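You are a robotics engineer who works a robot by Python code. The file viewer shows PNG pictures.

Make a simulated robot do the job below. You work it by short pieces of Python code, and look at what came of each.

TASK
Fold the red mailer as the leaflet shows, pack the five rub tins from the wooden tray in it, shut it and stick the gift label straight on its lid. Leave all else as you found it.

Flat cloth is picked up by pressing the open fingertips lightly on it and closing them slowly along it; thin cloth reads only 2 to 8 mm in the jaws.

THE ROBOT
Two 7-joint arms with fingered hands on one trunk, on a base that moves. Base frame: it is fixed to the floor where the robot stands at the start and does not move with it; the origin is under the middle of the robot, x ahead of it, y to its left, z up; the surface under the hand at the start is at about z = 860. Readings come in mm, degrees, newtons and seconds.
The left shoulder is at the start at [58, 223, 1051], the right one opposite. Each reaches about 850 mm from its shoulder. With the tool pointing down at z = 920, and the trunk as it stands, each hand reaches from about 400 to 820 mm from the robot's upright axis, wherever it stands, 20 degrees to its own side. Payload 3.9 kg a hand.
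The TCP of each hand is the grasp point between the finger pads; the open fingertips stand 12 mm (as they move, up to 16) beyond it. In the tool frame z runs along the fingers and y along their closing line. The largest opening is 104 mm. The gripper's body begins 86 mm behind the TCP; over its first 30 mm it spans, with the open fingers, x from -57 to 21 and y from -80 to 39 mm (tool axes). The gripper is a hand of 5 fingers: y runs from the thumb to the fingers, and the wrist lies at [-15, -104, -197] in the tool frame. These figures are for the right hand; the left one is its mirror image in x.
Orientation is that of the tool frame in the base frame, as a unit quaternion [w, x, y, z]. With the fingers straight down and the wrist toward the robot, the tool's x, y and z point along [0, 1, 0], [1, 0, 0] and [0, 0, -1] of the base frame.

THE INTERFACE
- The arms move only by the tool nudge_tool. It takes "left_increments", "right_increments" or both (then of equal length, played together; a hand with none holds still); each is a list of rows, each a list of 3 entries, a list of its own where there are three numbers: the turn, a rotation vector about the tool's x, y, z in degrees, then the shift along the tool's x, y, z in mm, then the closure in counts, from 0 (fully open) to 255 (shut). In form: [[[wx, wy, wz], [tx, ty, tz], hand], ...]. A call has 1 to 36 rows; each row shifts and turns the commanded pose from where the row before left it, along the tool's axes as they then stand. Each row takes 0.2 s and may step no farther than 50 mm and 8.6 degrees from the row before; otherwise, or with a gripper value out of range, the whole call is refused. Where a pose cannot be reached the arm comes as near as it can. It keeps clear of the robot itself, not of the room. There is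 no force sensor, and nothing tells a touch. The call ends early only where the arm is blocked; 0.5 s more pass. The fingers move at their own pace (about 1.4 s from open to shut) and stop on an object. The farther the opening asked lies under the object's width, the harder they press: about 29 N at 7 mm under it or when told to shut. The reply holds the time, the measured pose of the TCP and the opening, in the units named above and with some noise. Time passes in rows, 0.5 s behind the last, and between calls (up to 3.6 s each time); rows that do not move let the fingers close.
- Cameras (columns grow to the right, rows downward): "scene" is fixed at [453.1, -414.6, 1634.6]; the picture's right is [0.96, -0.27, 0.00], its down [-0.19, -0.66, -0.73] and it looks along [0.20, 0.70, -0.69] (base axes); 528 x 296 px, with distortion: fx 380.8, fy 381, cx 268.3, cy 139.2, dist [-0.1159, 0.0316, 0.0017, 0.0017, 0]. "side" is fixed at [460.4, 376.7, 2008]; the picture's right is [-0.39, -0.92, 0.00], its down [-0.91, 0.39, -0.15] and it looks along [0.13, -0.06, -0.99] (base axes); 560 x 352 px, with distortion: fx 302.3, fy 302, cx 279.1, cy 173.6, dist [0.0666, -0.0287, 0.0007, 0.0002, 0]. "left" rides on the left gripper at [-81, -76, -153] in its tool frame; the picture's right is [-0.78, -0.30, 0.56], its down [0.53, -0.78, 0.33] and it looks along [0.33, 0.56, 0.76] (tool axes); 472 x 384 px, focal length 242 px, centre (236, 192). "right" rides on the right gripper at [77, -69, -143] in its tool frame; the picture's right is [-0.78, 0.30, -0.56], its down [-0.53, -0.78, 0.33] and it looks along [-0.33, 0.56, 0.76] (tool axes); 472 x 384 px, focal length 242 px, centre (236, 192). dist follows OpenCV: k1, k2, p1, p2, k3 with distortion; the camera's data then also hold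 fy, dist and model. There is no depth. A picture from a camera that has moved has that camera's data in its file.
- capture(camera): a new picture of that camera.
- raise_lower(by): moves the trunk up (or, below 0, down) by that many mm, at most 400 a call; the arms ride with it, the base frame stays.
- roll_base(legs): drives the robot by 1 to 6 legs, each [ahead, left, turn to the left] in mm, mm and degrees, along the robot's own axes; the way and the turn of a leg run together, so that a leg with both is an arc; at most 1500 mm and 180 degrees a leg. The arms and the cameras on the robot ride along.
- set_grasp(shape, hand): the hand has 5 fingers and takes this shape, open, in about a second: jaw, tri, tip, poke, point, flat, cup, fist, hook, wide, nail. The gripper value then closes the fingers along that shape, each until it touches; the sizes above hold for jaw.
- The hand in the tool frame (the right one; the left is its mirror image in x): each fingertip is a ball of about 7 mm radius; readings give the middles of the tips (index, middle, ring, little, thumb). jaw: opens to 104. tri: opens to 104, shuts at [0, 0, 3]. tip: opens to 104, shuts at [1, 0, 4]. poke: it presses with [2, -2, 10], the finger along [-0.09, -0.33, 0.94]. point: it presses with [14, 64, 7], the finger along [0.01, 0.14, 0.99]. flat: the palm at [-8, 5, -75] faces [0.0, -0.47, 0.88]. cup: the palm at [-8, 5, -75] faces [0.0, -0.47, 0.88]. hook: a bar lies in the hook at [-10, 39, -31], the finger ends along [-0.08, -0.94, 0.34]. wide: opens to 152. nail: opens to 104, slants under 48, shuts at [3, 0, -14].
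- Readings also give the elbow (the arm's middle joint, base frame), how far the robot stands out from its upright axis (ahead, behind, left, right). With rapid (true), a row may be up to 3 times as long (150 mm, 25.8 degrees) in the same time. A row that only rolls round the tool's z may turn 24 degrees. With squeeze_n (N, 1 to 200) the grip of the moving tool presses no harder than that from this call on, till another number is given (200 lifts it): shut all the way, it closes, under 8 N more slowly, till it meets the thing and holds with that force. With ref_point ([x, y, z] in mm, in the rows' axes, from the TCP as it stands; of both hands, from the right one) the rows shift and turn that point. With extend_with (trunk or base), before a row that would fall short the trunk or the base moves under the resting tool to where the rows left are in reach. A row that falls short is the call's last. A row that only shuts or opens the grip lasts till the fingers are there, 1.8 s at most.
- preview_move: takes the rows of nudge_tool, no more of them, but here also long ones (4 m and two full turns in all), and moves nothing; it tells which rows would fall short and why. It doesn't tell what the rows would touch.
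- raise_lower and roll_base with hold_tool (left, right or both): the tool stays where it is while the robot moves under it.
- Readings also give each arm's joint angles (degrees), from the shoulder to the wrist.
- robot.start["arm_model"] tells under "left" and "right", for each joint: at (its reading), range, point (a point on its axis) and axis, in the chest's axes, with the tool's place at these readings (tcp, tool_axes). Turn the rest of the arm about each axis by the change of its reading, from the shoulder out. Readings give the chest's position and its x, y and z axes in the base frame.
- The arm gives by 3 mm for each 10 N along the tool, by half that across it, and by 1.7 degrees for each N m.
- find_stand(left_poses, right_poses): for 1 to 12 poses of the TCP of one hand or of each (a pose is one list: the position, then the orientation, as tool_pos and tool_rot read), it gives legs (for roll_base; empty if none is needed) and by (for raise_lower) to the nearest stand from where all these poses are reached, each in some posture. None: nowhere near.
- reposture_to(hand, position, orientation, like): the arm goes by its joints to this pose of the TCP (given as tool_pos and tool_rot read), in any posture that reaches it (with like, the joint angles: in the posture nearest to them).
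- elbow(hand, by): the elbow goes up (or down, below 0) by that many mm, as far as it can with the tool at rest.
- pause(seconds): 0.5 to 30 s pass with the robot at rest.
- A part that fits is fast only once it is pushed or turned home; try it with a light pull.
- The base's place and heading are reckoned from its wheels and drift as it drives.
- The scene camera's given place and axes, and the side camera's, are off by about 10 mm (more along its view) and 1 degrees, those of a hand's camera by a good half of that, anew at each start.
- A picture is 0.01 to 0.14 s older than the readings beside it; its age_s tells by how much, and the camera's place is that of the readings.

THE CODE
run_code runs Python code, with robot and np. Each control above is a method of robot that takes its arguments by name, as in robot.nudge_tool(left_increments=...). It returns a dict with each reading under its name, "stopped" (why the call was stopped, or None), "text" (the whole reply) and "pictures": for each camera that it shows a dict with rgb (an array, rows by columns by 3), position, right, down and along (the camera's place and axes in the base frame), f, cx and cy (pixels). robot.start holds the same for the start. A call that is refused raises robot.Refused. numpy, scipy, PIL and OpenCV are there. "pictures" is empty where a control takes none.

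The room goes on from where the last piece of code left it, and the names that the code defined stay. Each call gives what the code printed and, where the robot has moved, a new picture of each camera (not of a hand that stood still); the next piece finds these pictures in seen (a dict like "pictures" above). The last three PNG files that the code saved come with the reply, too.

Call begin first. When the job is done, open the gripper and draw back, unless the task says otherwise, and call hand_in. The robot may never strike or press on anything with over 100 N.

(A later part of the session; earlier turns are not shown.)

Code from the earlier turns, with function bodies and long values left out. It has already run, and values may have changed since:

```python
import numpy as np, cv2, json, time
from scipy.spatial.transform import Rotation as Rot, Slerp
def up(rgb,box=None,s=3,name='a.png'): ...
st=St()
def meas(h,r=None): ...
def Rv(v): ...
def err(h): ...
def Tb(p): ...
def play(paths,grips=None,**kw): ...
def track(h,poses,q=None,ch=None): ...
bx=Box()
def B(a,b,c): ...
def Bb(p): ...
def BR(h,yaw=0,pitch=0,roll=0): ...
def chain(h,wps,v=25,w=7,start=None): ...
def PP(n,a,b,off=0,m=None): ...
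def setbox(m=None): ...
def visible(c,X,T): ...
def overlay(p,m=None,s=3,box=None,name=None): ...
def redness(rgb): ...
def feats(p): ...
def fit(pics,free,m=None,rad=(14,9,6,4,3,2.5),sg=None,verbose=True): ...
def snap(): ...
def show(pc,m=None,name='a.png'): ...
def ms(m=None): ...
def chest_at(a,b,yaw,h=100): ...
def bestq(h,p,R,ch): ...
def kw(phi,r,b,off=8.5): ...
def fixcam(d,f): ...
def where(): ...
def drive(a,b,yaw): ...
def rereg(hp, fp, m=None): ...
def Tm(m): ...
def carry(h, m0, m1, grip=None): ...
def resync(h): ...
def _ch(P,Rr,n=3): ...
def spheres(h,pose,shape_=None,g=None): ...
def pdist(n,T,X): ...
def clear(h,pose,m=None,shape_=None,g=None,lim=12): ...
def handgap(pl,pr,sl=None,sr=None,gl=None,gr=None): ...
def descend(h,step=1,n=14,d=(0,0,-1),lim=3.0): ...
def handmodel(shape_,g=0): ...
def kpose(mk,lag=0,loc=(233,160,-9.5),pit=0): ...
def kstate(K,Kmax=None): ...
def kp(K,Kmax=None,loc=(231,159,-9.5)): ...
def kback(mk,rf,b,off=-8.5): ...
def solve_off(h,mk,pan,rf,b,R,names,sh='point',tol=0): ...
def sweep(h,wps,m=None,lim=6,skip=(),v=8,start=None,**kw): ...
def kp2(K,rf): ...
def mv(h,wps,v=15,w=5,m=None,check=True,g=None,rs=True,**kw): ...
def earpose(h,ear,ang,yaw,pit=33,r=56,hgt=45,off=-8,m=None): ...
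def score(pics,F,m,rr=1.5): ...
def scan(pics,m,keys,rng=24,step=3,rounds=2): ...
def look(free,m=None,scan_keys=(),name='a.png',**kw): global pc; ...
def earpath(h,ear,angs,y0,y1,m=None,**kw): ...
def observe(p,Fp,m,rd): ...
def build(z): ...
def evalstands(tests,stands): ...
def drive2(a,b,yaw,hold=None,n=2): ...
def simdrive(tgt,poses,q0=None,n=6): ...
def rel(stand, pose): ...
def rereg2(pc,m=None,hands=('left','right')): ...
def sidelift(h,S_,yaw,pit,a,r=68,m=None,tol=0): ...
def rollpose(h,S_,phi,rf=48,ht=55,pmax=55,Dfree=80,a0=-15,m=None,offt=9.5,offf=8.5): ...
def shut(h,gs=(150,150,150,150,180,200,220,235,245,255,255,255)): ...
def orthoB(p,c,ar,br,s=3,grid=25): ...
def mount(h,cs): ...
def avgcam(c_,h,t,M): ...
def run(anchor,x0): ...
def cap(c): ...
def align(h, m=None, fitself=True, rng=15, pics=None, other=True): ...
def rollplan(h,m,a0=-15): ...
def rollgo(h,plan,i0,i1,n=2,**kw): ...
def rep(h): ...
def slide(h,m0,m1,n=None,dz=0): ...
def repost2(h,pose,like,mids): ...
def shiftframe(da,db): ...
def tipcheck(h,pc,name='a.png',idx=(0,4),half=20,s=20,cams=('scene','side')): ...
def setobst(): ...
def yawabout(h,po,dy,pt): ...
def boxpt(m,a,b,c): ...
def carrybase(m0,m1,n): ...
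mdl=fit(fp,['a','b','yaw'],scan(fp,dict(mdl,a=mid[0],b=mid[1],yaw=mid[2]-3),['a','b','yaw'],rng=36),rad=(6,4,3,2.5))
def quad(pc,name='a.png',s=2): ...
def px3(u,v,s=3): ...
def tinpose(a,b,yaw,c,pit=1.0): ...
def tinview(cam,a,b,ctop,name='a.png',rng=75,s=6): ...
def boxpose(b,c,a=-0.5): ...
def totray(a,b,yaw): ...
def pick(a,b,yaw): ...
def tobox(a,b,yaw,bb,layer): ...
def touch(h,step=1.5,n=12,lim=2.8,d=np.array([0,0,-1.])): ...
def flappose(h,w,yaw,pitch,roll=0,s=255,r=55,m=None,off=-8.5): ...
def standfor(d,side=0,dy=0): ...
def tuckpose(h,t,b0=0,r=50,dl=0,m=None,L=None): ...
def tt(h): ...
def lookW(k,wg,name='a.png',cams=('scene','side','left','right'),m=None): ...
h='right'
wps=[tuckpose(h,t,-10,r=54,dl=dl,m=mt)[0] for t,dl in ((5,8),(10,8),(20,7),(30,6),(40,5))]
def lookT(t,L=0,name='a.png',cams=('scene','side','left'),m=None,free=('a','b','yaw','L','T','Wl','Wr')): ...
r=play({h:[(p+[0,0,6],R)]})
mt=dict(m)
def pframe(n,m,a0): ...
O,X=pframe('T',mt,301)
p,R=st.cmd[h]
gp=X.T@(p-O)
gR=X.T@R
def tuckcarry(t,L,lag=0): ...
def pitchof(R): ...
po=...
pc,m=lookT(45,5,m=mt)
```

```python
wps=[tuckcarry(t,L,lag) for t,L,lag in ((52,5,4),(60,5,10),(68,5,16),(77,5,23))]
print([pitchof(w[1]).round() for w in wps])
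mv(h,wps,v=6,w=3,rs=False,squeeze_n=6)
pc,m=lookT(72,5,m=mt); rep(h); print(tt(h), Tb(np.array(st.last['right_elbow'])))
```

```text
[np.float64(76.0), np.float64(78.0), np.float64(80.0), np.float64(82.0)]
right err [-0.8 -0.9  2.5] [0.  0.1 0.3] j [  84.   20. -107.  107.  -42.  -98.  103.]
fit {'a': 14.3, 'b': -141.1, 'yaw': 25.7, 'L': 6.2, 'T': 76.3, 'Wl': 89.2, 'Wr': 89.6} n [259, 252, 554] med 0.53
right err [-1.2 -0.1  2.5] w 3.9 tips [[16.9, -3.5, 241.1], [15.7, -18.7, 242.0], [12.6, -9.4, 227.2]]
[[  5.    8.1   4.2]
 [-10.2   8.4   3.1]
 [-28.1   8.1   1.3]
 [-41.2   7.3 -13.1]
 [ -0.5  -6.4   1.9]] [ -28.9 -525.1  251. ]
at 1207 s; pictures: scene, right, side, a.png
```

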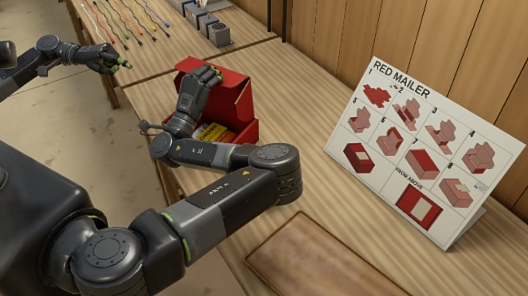

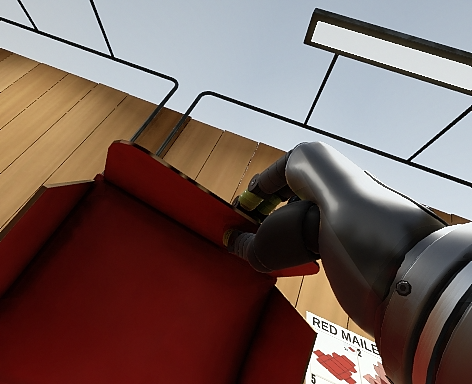

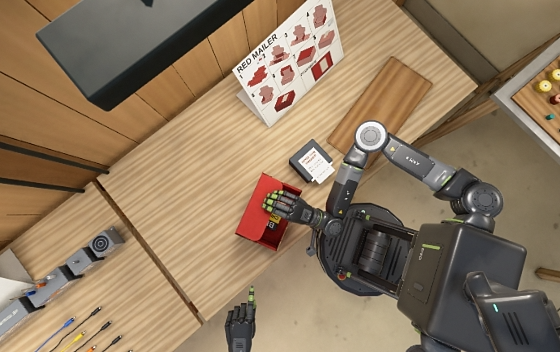

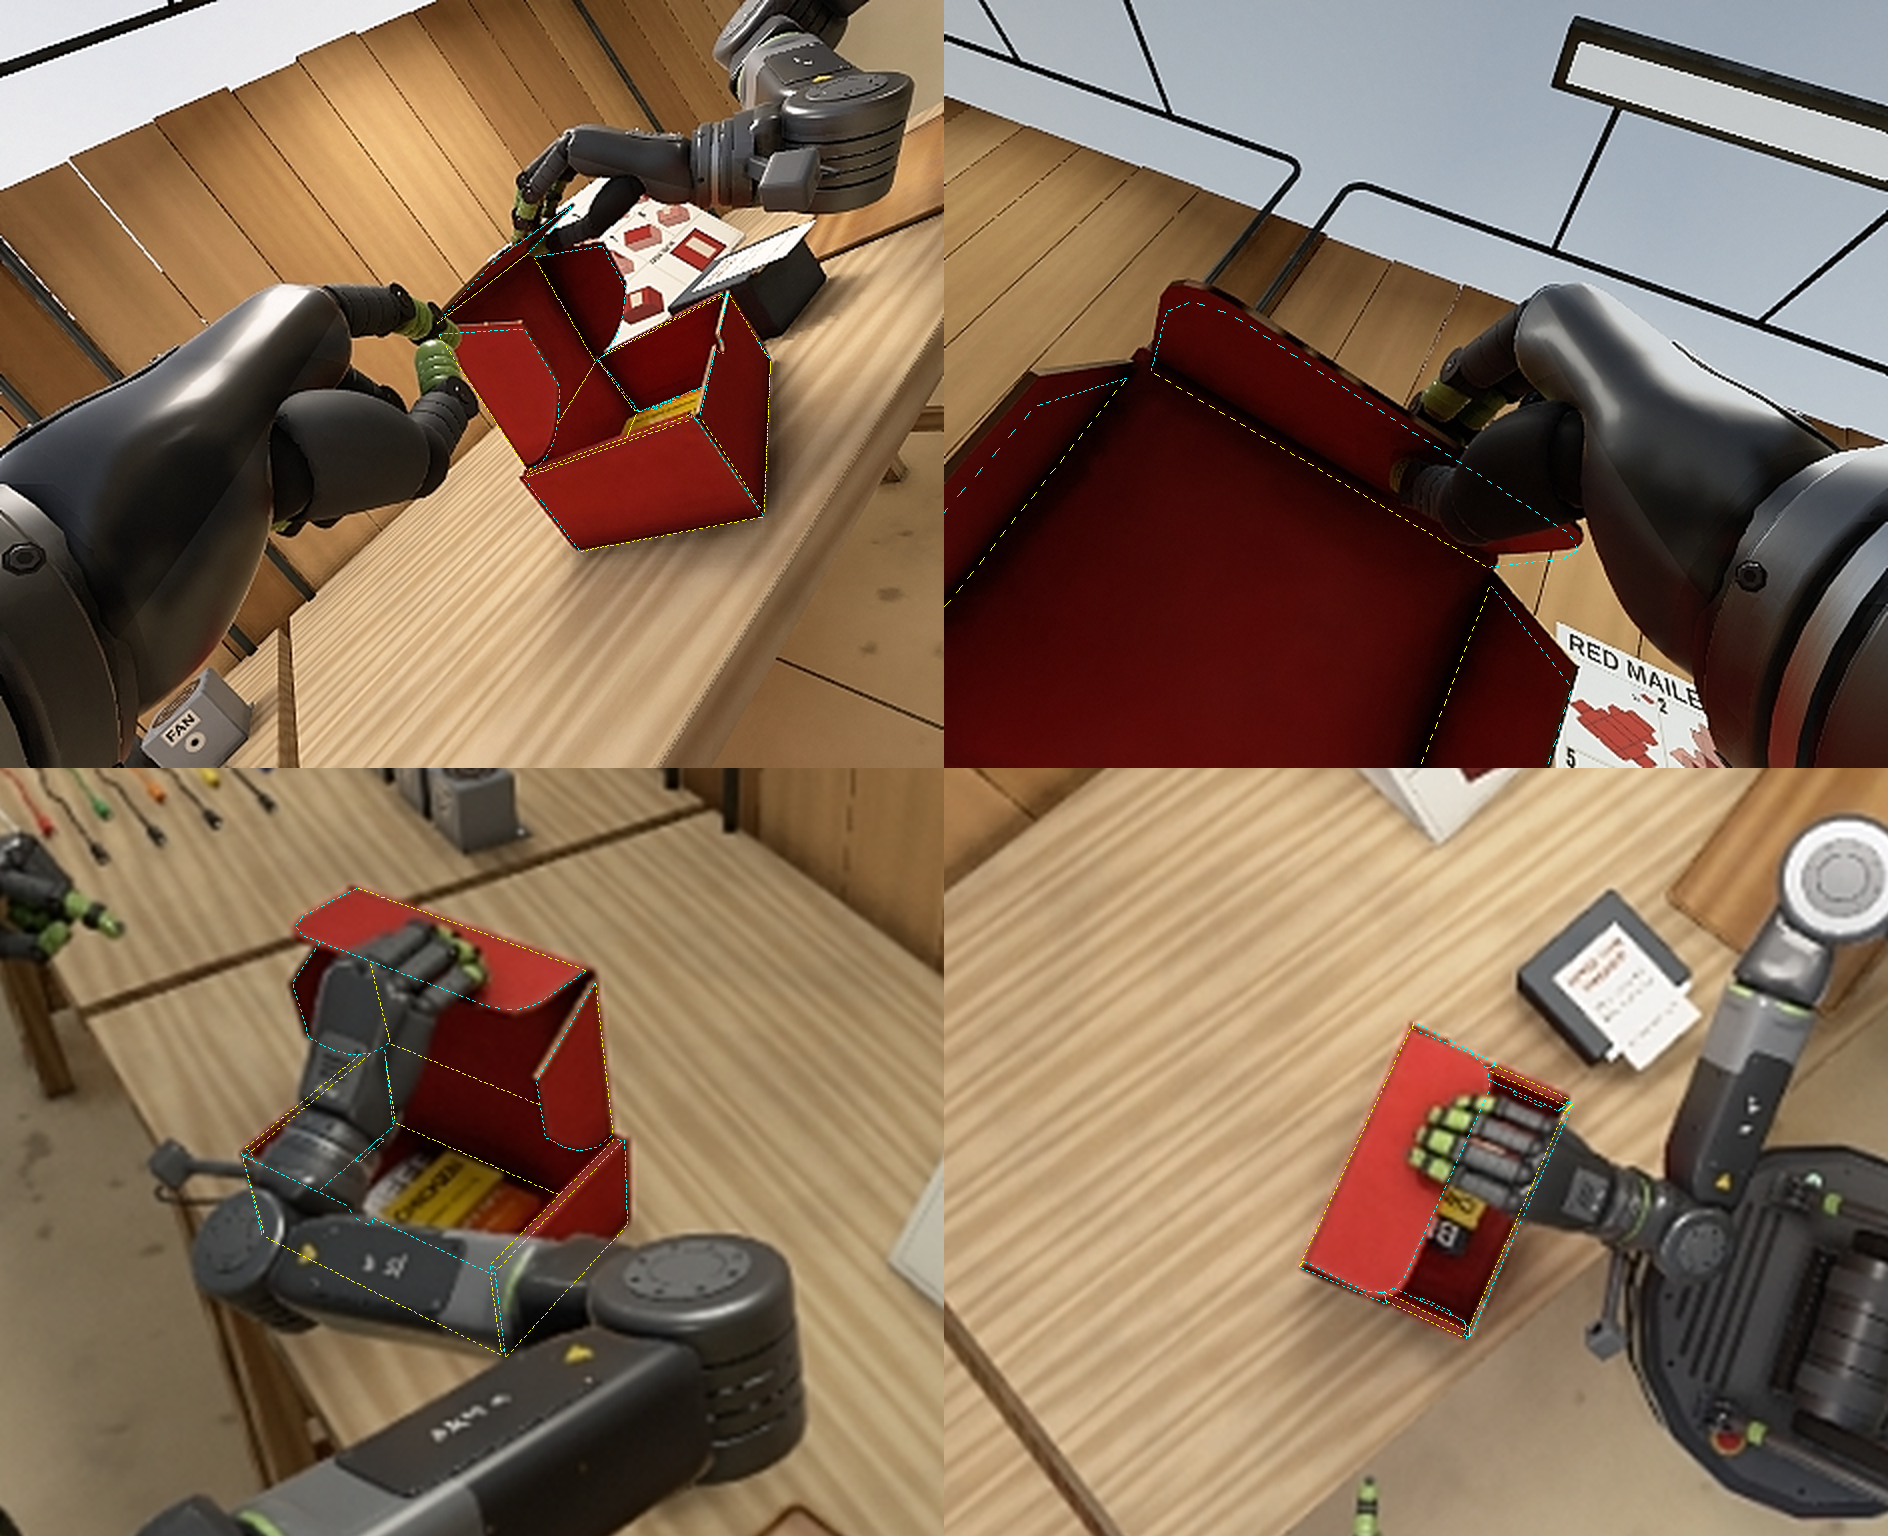

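```python
wps=[tuckcarry(t,L,lag) for t,L,lag in ((85,5,30),(93,5,37),(100,5,43))]
print([pitchof(w[1]).round() for w in wps], track(h,chain(h,wps)))
mv(h,wps,v=6,w=3,rs=False,squeeze_n=6)
pc,m=lookT(98,5,m=mt); rep(h); print(tt(h), Tb(np.array(st.last['right_elbow'])))
```

```text
[np.float64(83.0), np.float64(84.0), np.float64(85.0)] (np.float64(0.05326962764205788), 34.66925253206169, array([ 47. ,  17.7, -68.9, 102.3, -72.2, -68.4,  88. ]))
right err [-1.2 -1.4  3.5] [ 0.5 -0.2  0. ] j [  81.   19. -109.  103.  -48.  -99.  105.]
fit {'a': 14.5, 'b': -141.1, 'yaw': 25.9, 'L': 6.5, 'T': 99.2, 'Wl': 88.5, 'Wr': 90.2} n [314, 262, 519] med 0.53
right err [-1.9 -0.1  3.5] w 4.8 tips [[17.6, -3.2, 222.6], [15.0, -19.4, 223.7], [13.9, -8.1, 206.3]]
[[  5.4   9.4   4.5]
 [-10.9   9.9   2. ]
 [-28.6   9.3   0.9]
 [-42.7  12.  -12.8]
 [  0.9  -7.2   2.1]] [ -32.1 -520.8  234.3]
at 1209 s; pictures: scene, right, side, a.png
```

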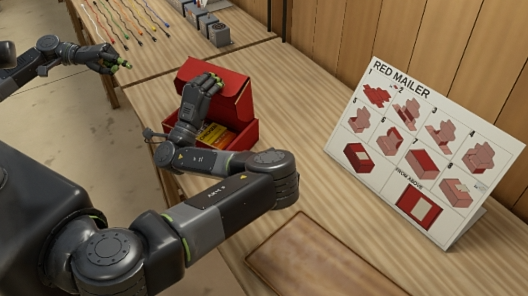

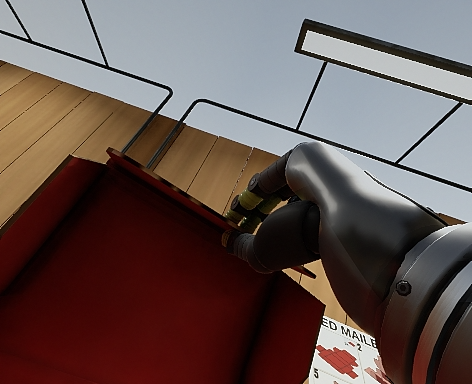

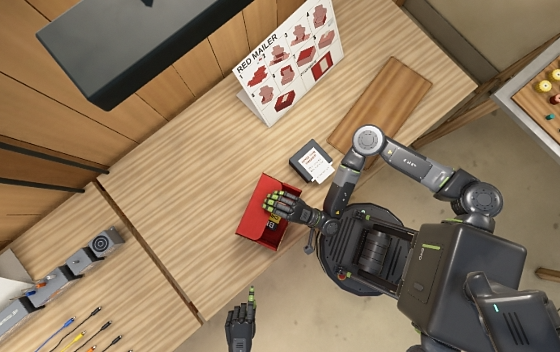

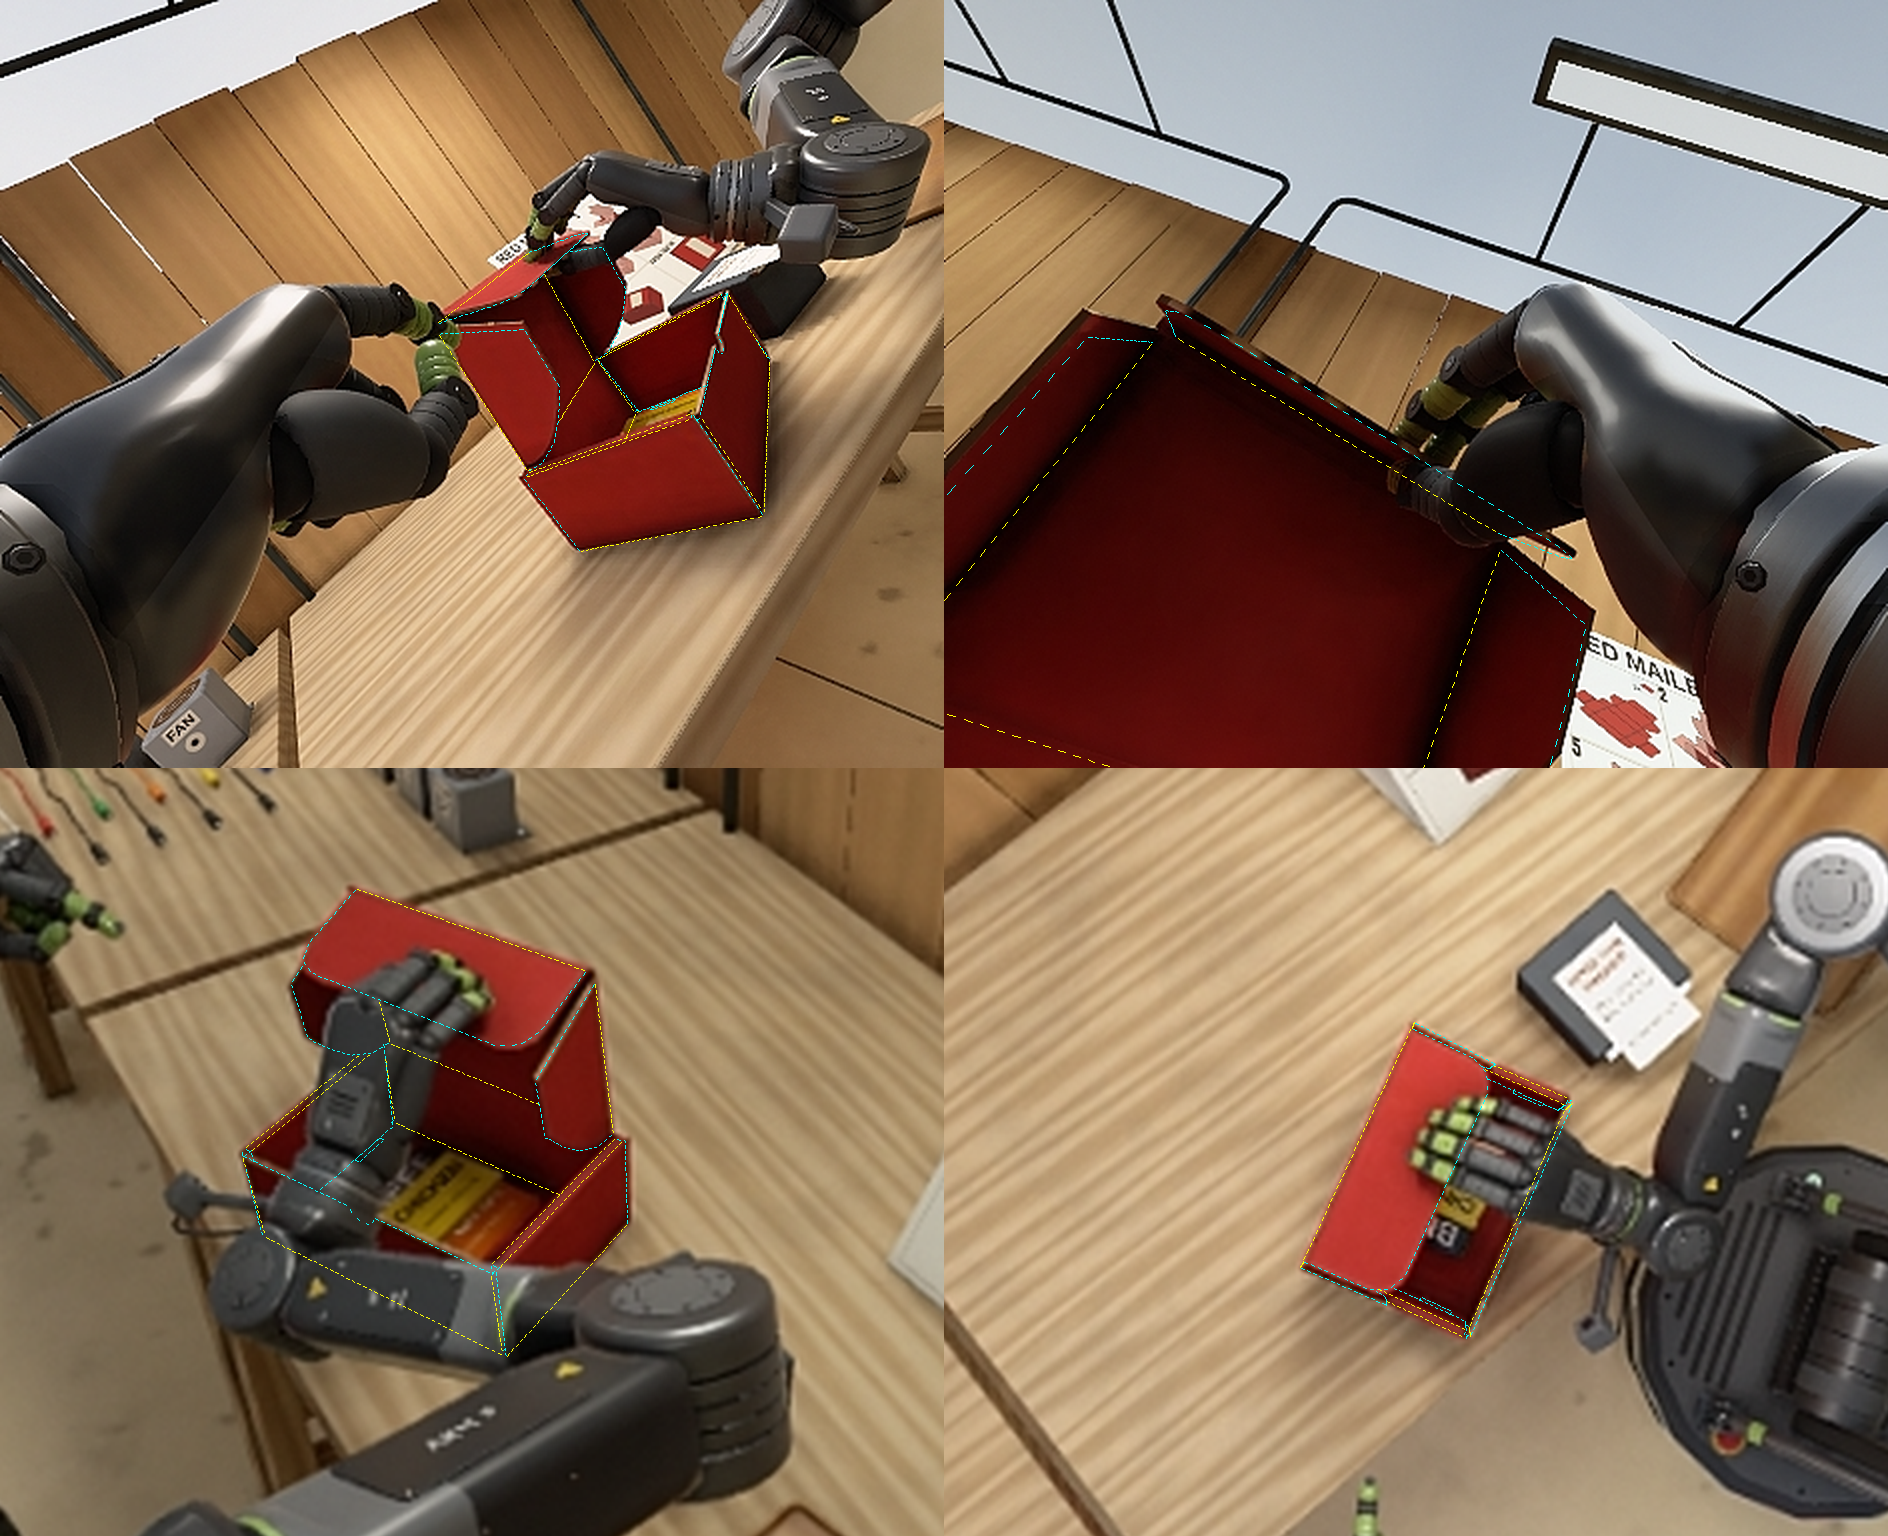

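```python
wps=[tuckcarry(t,L,lag) for t,L,lag in ((92,5,38),(82,4,32),(72,3,27),(62,2,22))]
print([pitchof(w[1]).round() for w in wps])
mv(h,wps,v=8,w=4,rs=False)
po=st.cmd[h]; play({h:[po]*6},{h:[240,225,210,190,170,150]},squeeze_n=200)
p,R=po
mv(h,[(p-R[:,2]*45,R)],v=10)
pc,m=lookT(56,1,m=mt,cams=('scene','side','left'),free=('a','b','yaw','K','L','T','Wl','Wr')); rep(h)
```

```text
[np.float64(82.0), np.float64(77.0), np.float64(71.0), np.float64(65.0)]
right err [0.2 0.4 1.3] [-0.2 -0.1 -0.2] j [ 88.  22. -97. 112. -19. -92.  95.]
right err [-0.9 -2.4  0.1] [-0.1 -0.2 -0.2] j [ 89.  22. -96. 120. -18. -99.  92.]
fit {'a': 14.6, 'b': -140.5, 'yaw': 26.0, 'K': 90.4, 'L': 1.6, 'T': 62.0, 'Wl': 89.2, 'Wr': 88.6} n [192, 273, 568] med 0.55
right err [-2.4 -1.   0.1] w 42.3 tips [[-1.9, -3.9, 291.0], [-2.7, -20.8, 291.8], [-28.1, -11.2, 239.7]]
at 1215 s; pictures: scene, right, side, a.png
```

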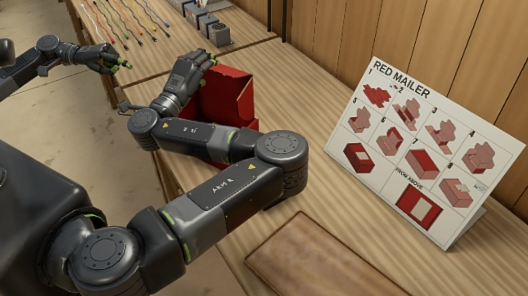

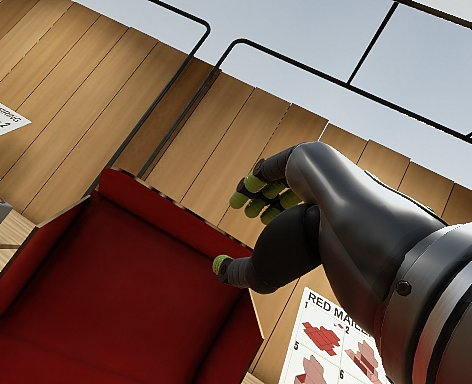

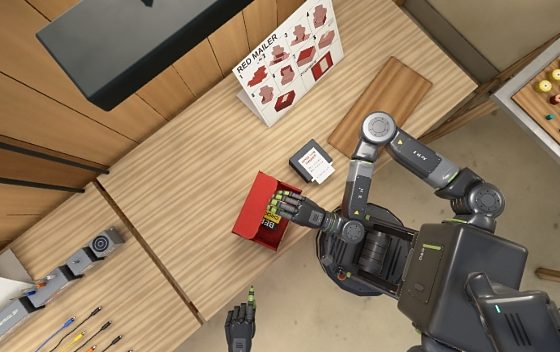

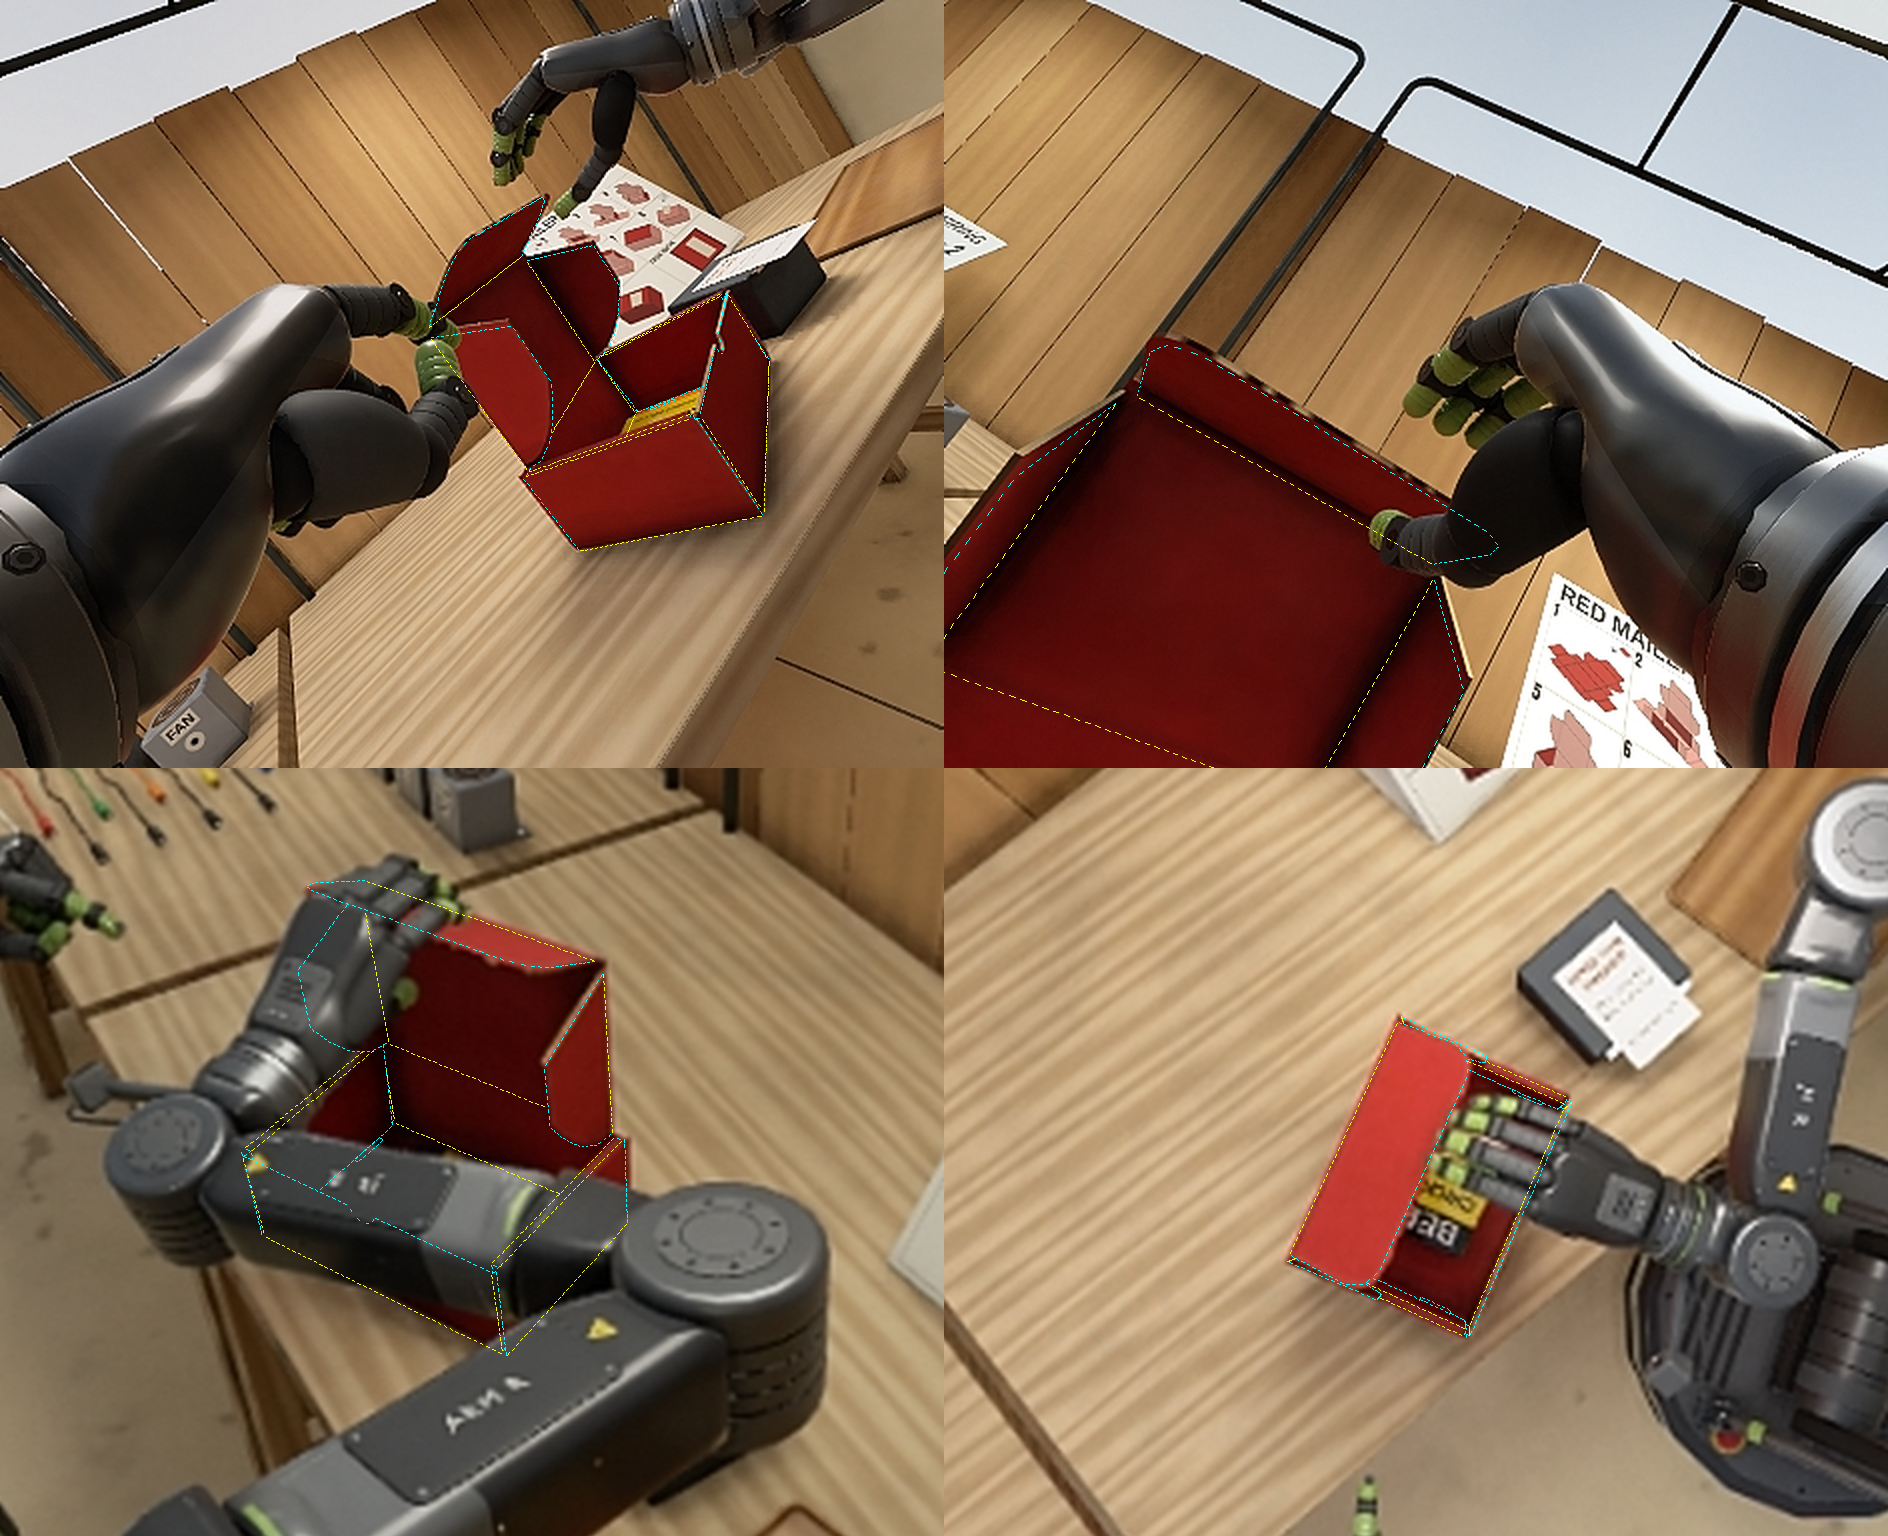

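```python
mdl.update(m); setbox(); mc=dict(mdl,K=90.)
def g_of(w): return int(np.clip(round((104-w)/104*255),0,255))
def fing(L,sf,pitch,w=104,off=-8.5,b=5,m=None):
    m=dict(m or mc,L=L); Pf=PP('L',301-sf,b,off,m); R=BR('right',0,pitch)
    return (Pf-R@[0,w/2+7,3.7],R)
def sq(L,T,sf=32,r=48,b=5,m=None,toff=-8.5):
    m=dict(m or mc,L=L,T=T); Pf=PP('L',301-sf,b,-8.5,m); Pt=PP('T',301+r,b,toff,m)
    d=bx.R.T@(Pf-Pt); pit=np.degrees(np.arctan2(d[2],d[0]))-1; w=np.linalg.norm(d)-14
    return fing(L,sf,pit,w,b=b,m=m),w,pit
for L,sf,pit,w in ((0,18,-3,104),(15,22,-5,104),(30,27,-8,104),(45,32,-12,104),(50,32,-14,104),(50,32,-14,80)):
    po=fing(L,sf,pit,w); print(L,Bb(po[0]),clear('right',po,dict(mc,L=L),shape_='jaw',g=g_of(w),lim=20))
for L,T in ((50,62),(51,80),(53,95),(56,107),(64,107),(67,101)):
    po,w,pit=sq(L,T); mm=dict(mc,L=L,T=T); print(L,T,round(w),round(pit),Bb(po[0]),'tip',Bb(PP('T',375,0,0,mm)),clear('right',po,mm,shape_='jaw',g=g_of(w),lim=20))
evalstands([('right',fing(0,-20,-3,off=-20)),('right',fing(0,18,-3)),('right',fing(30,27,-8)),('right',fing(50,32,-14)),('right',sq(56,107)[0]),('right',fing(90,32,10))],[tuple(where())+(105,)])
```

```text
0 [ 24.8   5.  214.3] {'L': (-7.0, 16), 'T': (-6.8, 16)}
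15 [ -7.1   5.  210.3] {'L': (-1.8, 16), 'T': (-0.9, 15)}
30 [-34.5   5.  198.8] {'L': (-0.1, 29), 'T': (6.2, 15)}
45 [-55.8   5.  182.3] {'L': (-0.2, 29), 'T': (15.9, 16)}
50 [-62.5   5.  177.5] {'L': (-0.2, 29), 'T': (18.1, 16)}
50 [-50.8   5.  174.6] {'L': (-0.2, 29)}
50 62 64 -4 [-44.6   5.  166. ] tip [-104.7   -0.   146. ] {'L': (-0.2, 29), 'T': (2.4, 9)}
51 80 59 8 [-44.1   5.  156.7] tip [-93.5  -0.  123.2] {'L': (-0.0, 29), 'T': (2.3, 9)}
53 95 54 20 [-43.2   5.  147.4] tip [-80.   0. 105.] {'L': (-0.1, 29), 'T': (2.0, 9)}
56 107 49 30 [-42.8   5.  138.1] tip [-66.8  -0.   90.8] {'L': (-0.1, 29), 'T': (1.9, 9)}
64 107 49 38 [-49.7   5.  121.1] tip [-66.9  -0.   70.9] {'F': (11.3, 9), 'L': (-0.1, 29), 'T': (1.9, 9)}
67 101 51 37 [-53.8   5.  115.6] tip [-73.9  -0.   64.7] {'F': (5.5, 9), 'L': (-0.1, 29), 'T': (2.0, 9)}
(np.float64(-470.8035419568737), np.float64(-408.98762191643686), np.float64(28.4), 105) [(31, 69), (32, 76), (31, 87), (30, 89), (18, 114), (22, 115)]
at 1215 s; pictures: none, as the robot has not moved
```

```python
h='right'
wps=[(B(-30,-5,305),BR(h,0,45)),(B(10,5,315),BR(h,0,15)),fing(2,-50,-3,off=-22)]
print(sweep(h,wps,lim=20,shape_='jaw',g=150), sweep(h,[fing(2,15,-3,off=-22)],start=wps[-1],lim=20,shape_='jaw',g=0))
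mv(h,wps,v=20,w=7)
play({h:[st.cmd[h]]*3},{h:0})
mv(h,[fing(2,15,-3,off=-22)],v=12)
pc=snap(); mr=fit([pc['right']],['a','b','c','L','T'],mdl,rad=(9,6,4,3,2.5)); ml=fit([pc['left']],['a','b','c','L','T'],mdl,rad=(9,6,4,3,2.5)); show(pc); print(tt(h))
```

```text
{'T': (15.2, 9, 15)} {'T': (2.4, 4, 8), 'L': (7.8, 16, 8)}
right err [-0.3 -0.8 -1.2] [-0.   0.2  0.2] j [  99.    6.  -64.   68.   55. -100.   55.]
right err [-1.3 -0.7  0.5] [-0.   0.2  0.2] j [ 92.   8. -66.  74.  52. -96.  58.]
fit {'a': 13.6, 'b': -136.9, 'c': 3.0, 'L': 1.2, 'T': 68.8} n [462] med 0.51
fit {'a': 9.0, 'b': -136.6, 'c': 5.0, 'L': 2.6, 'T': 65.5} n [530] med 0.48
[[  5.5  56.7   3. ]
 [-11.4  59.3   4.6]
 [-27.1  58.7   0.1]
 [-42.9  55.6 -18.3]
 [ -0.  -58.8   1.7]]
at 1228 s; pictures: scene, right, side, a.png
```

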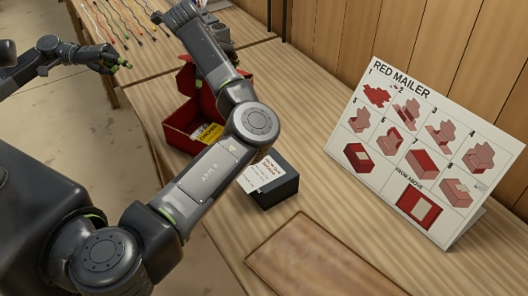

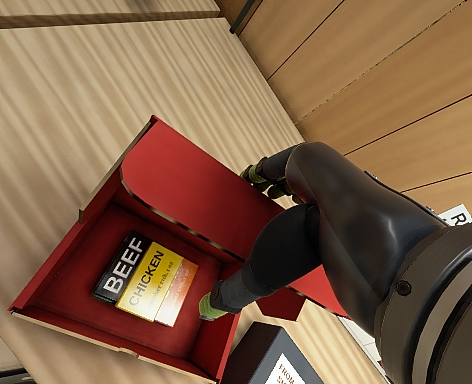

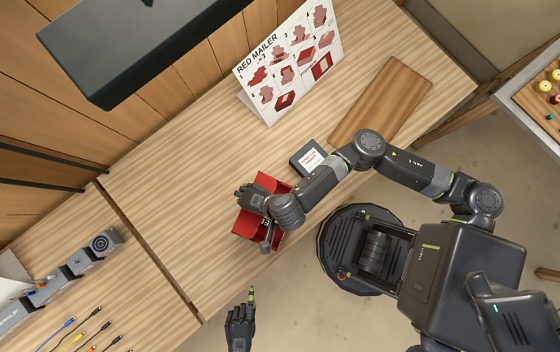

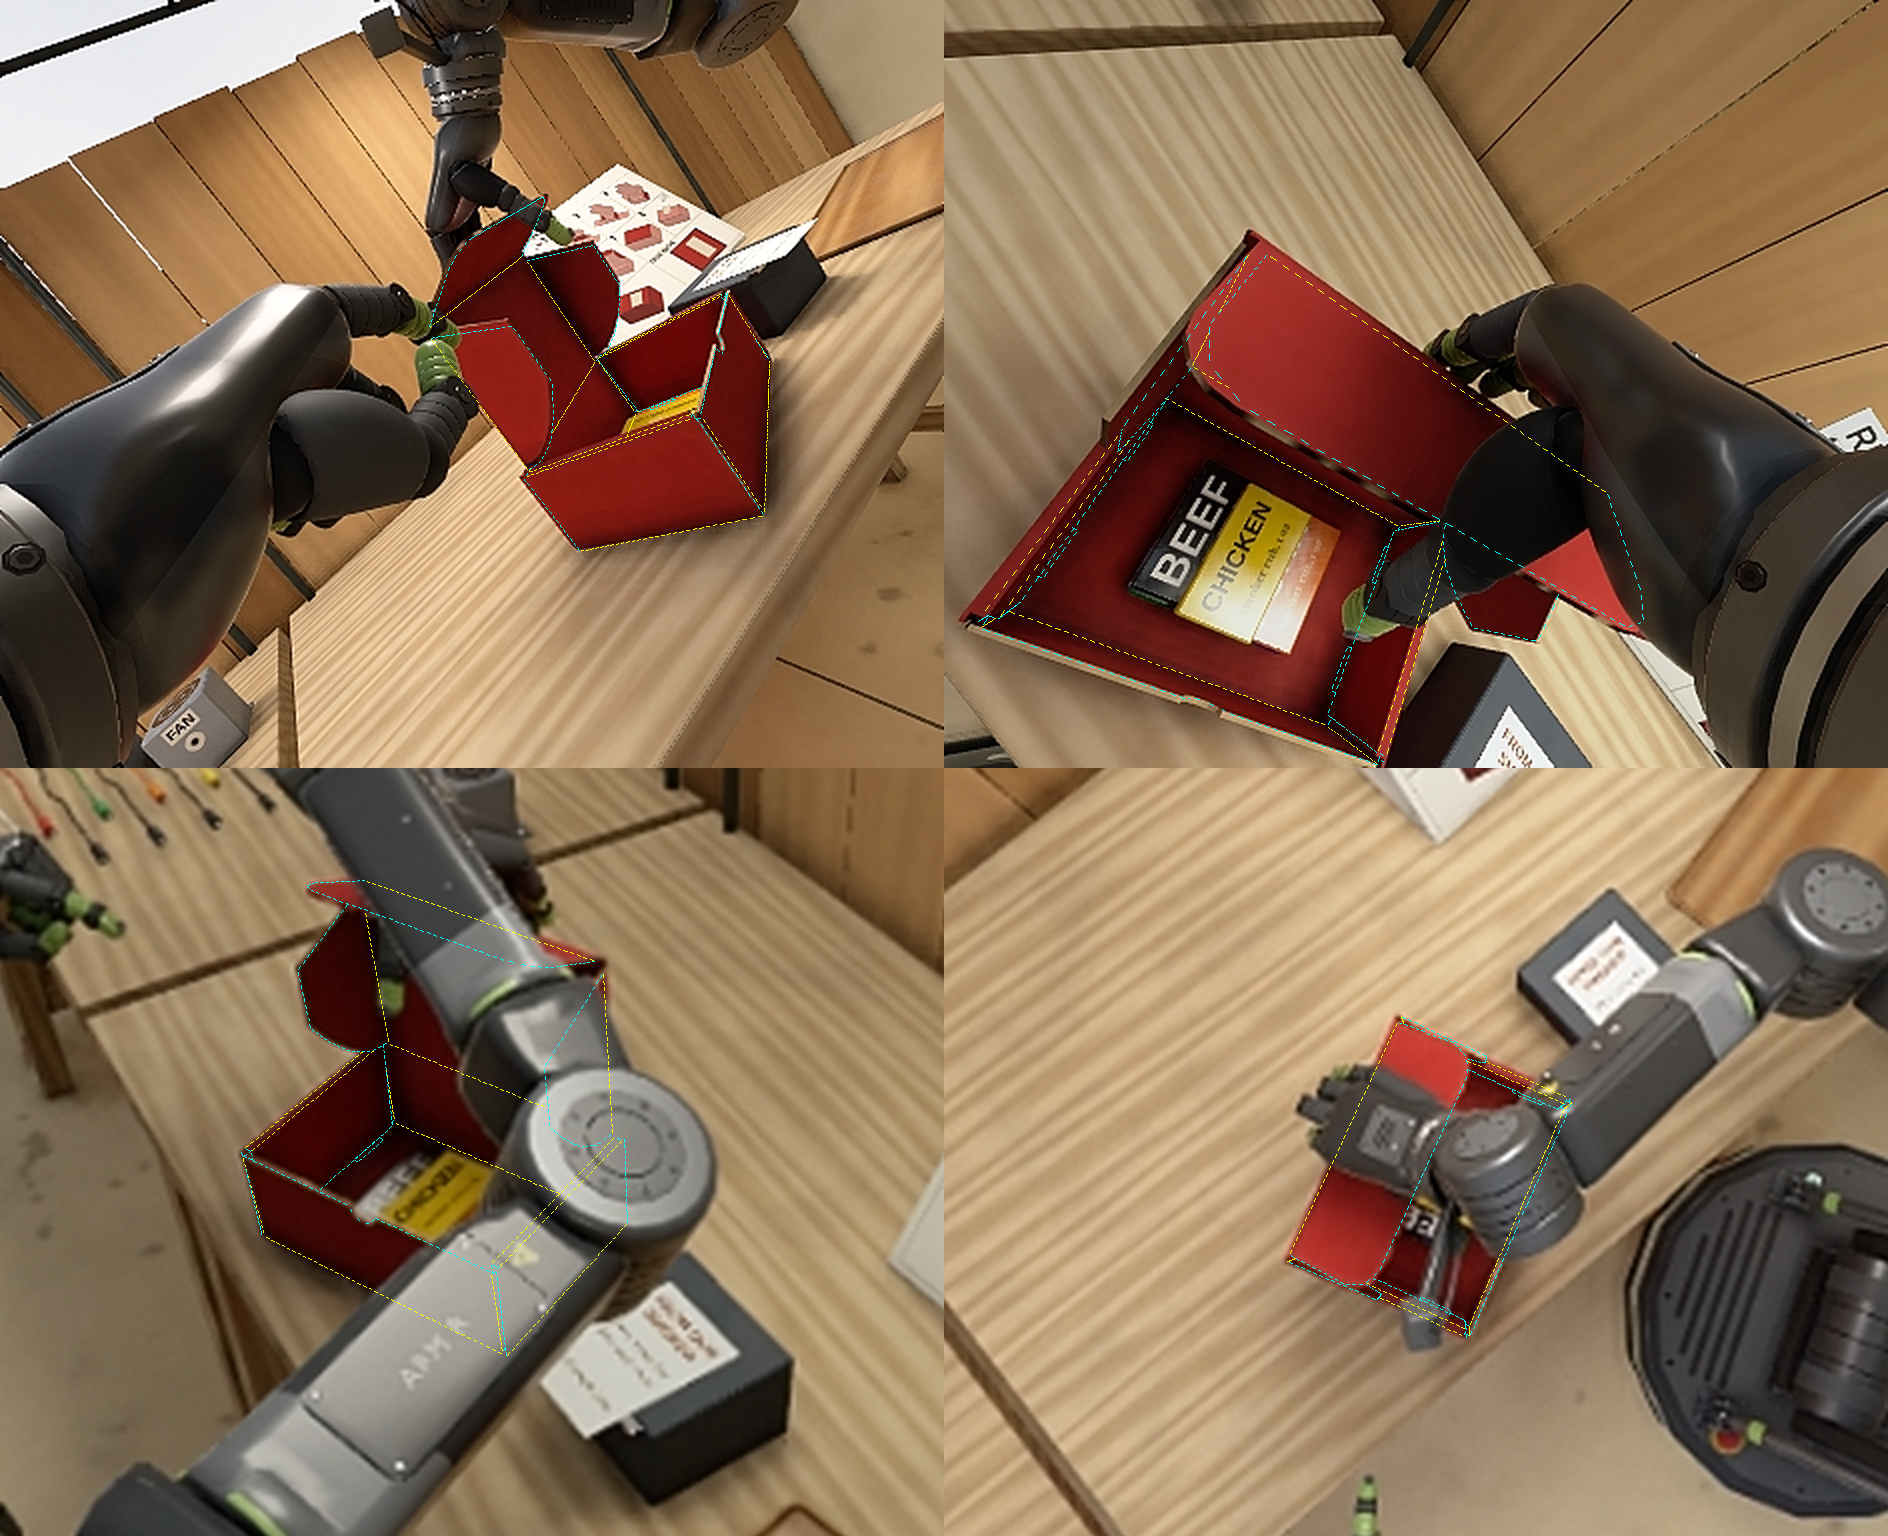

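```python
mc=dict(mdl,a=13.8,b=-137.5,c=2.0,K=90.)
wps=[fing(L,sf,pit,off=o) for L,sf,pit,o in ((2,16,-3,-16),(8,18,-4,-12),(15,21,-5,-10),(22,24,-6.5,-9),(29,27,-8,-8.5))]
mv(h,wps,v=7,w=3)
pc,m=lookT(62,28,free=('a','b','yaw','K','L','T','Wl','Wr')); rep(h)
```

```text
right err [ 1.8 -1.6  0.6] [ 0.3 -0.3  0.1] j [ 94.  12. -72.  87.  61. -99.  70.]
fit {'a': 14.2, 'b': -140.3, 'yaw': 25.8, 'K': 90.6, 'L': 25.6, 'T': 64.5, 'Wl': 90.5, 'Wr': 85.2} n [251, 304, 549] med 0.54
right err [ 0.2 -2.4  0.6] w 98.1 tips [[26.5, 12.0, 192.2], [26.3, -5.6, 190.4], [-90.4, 5.5, 208.9]]
at 1234 s; pictures: scene, right, side, a.png
```

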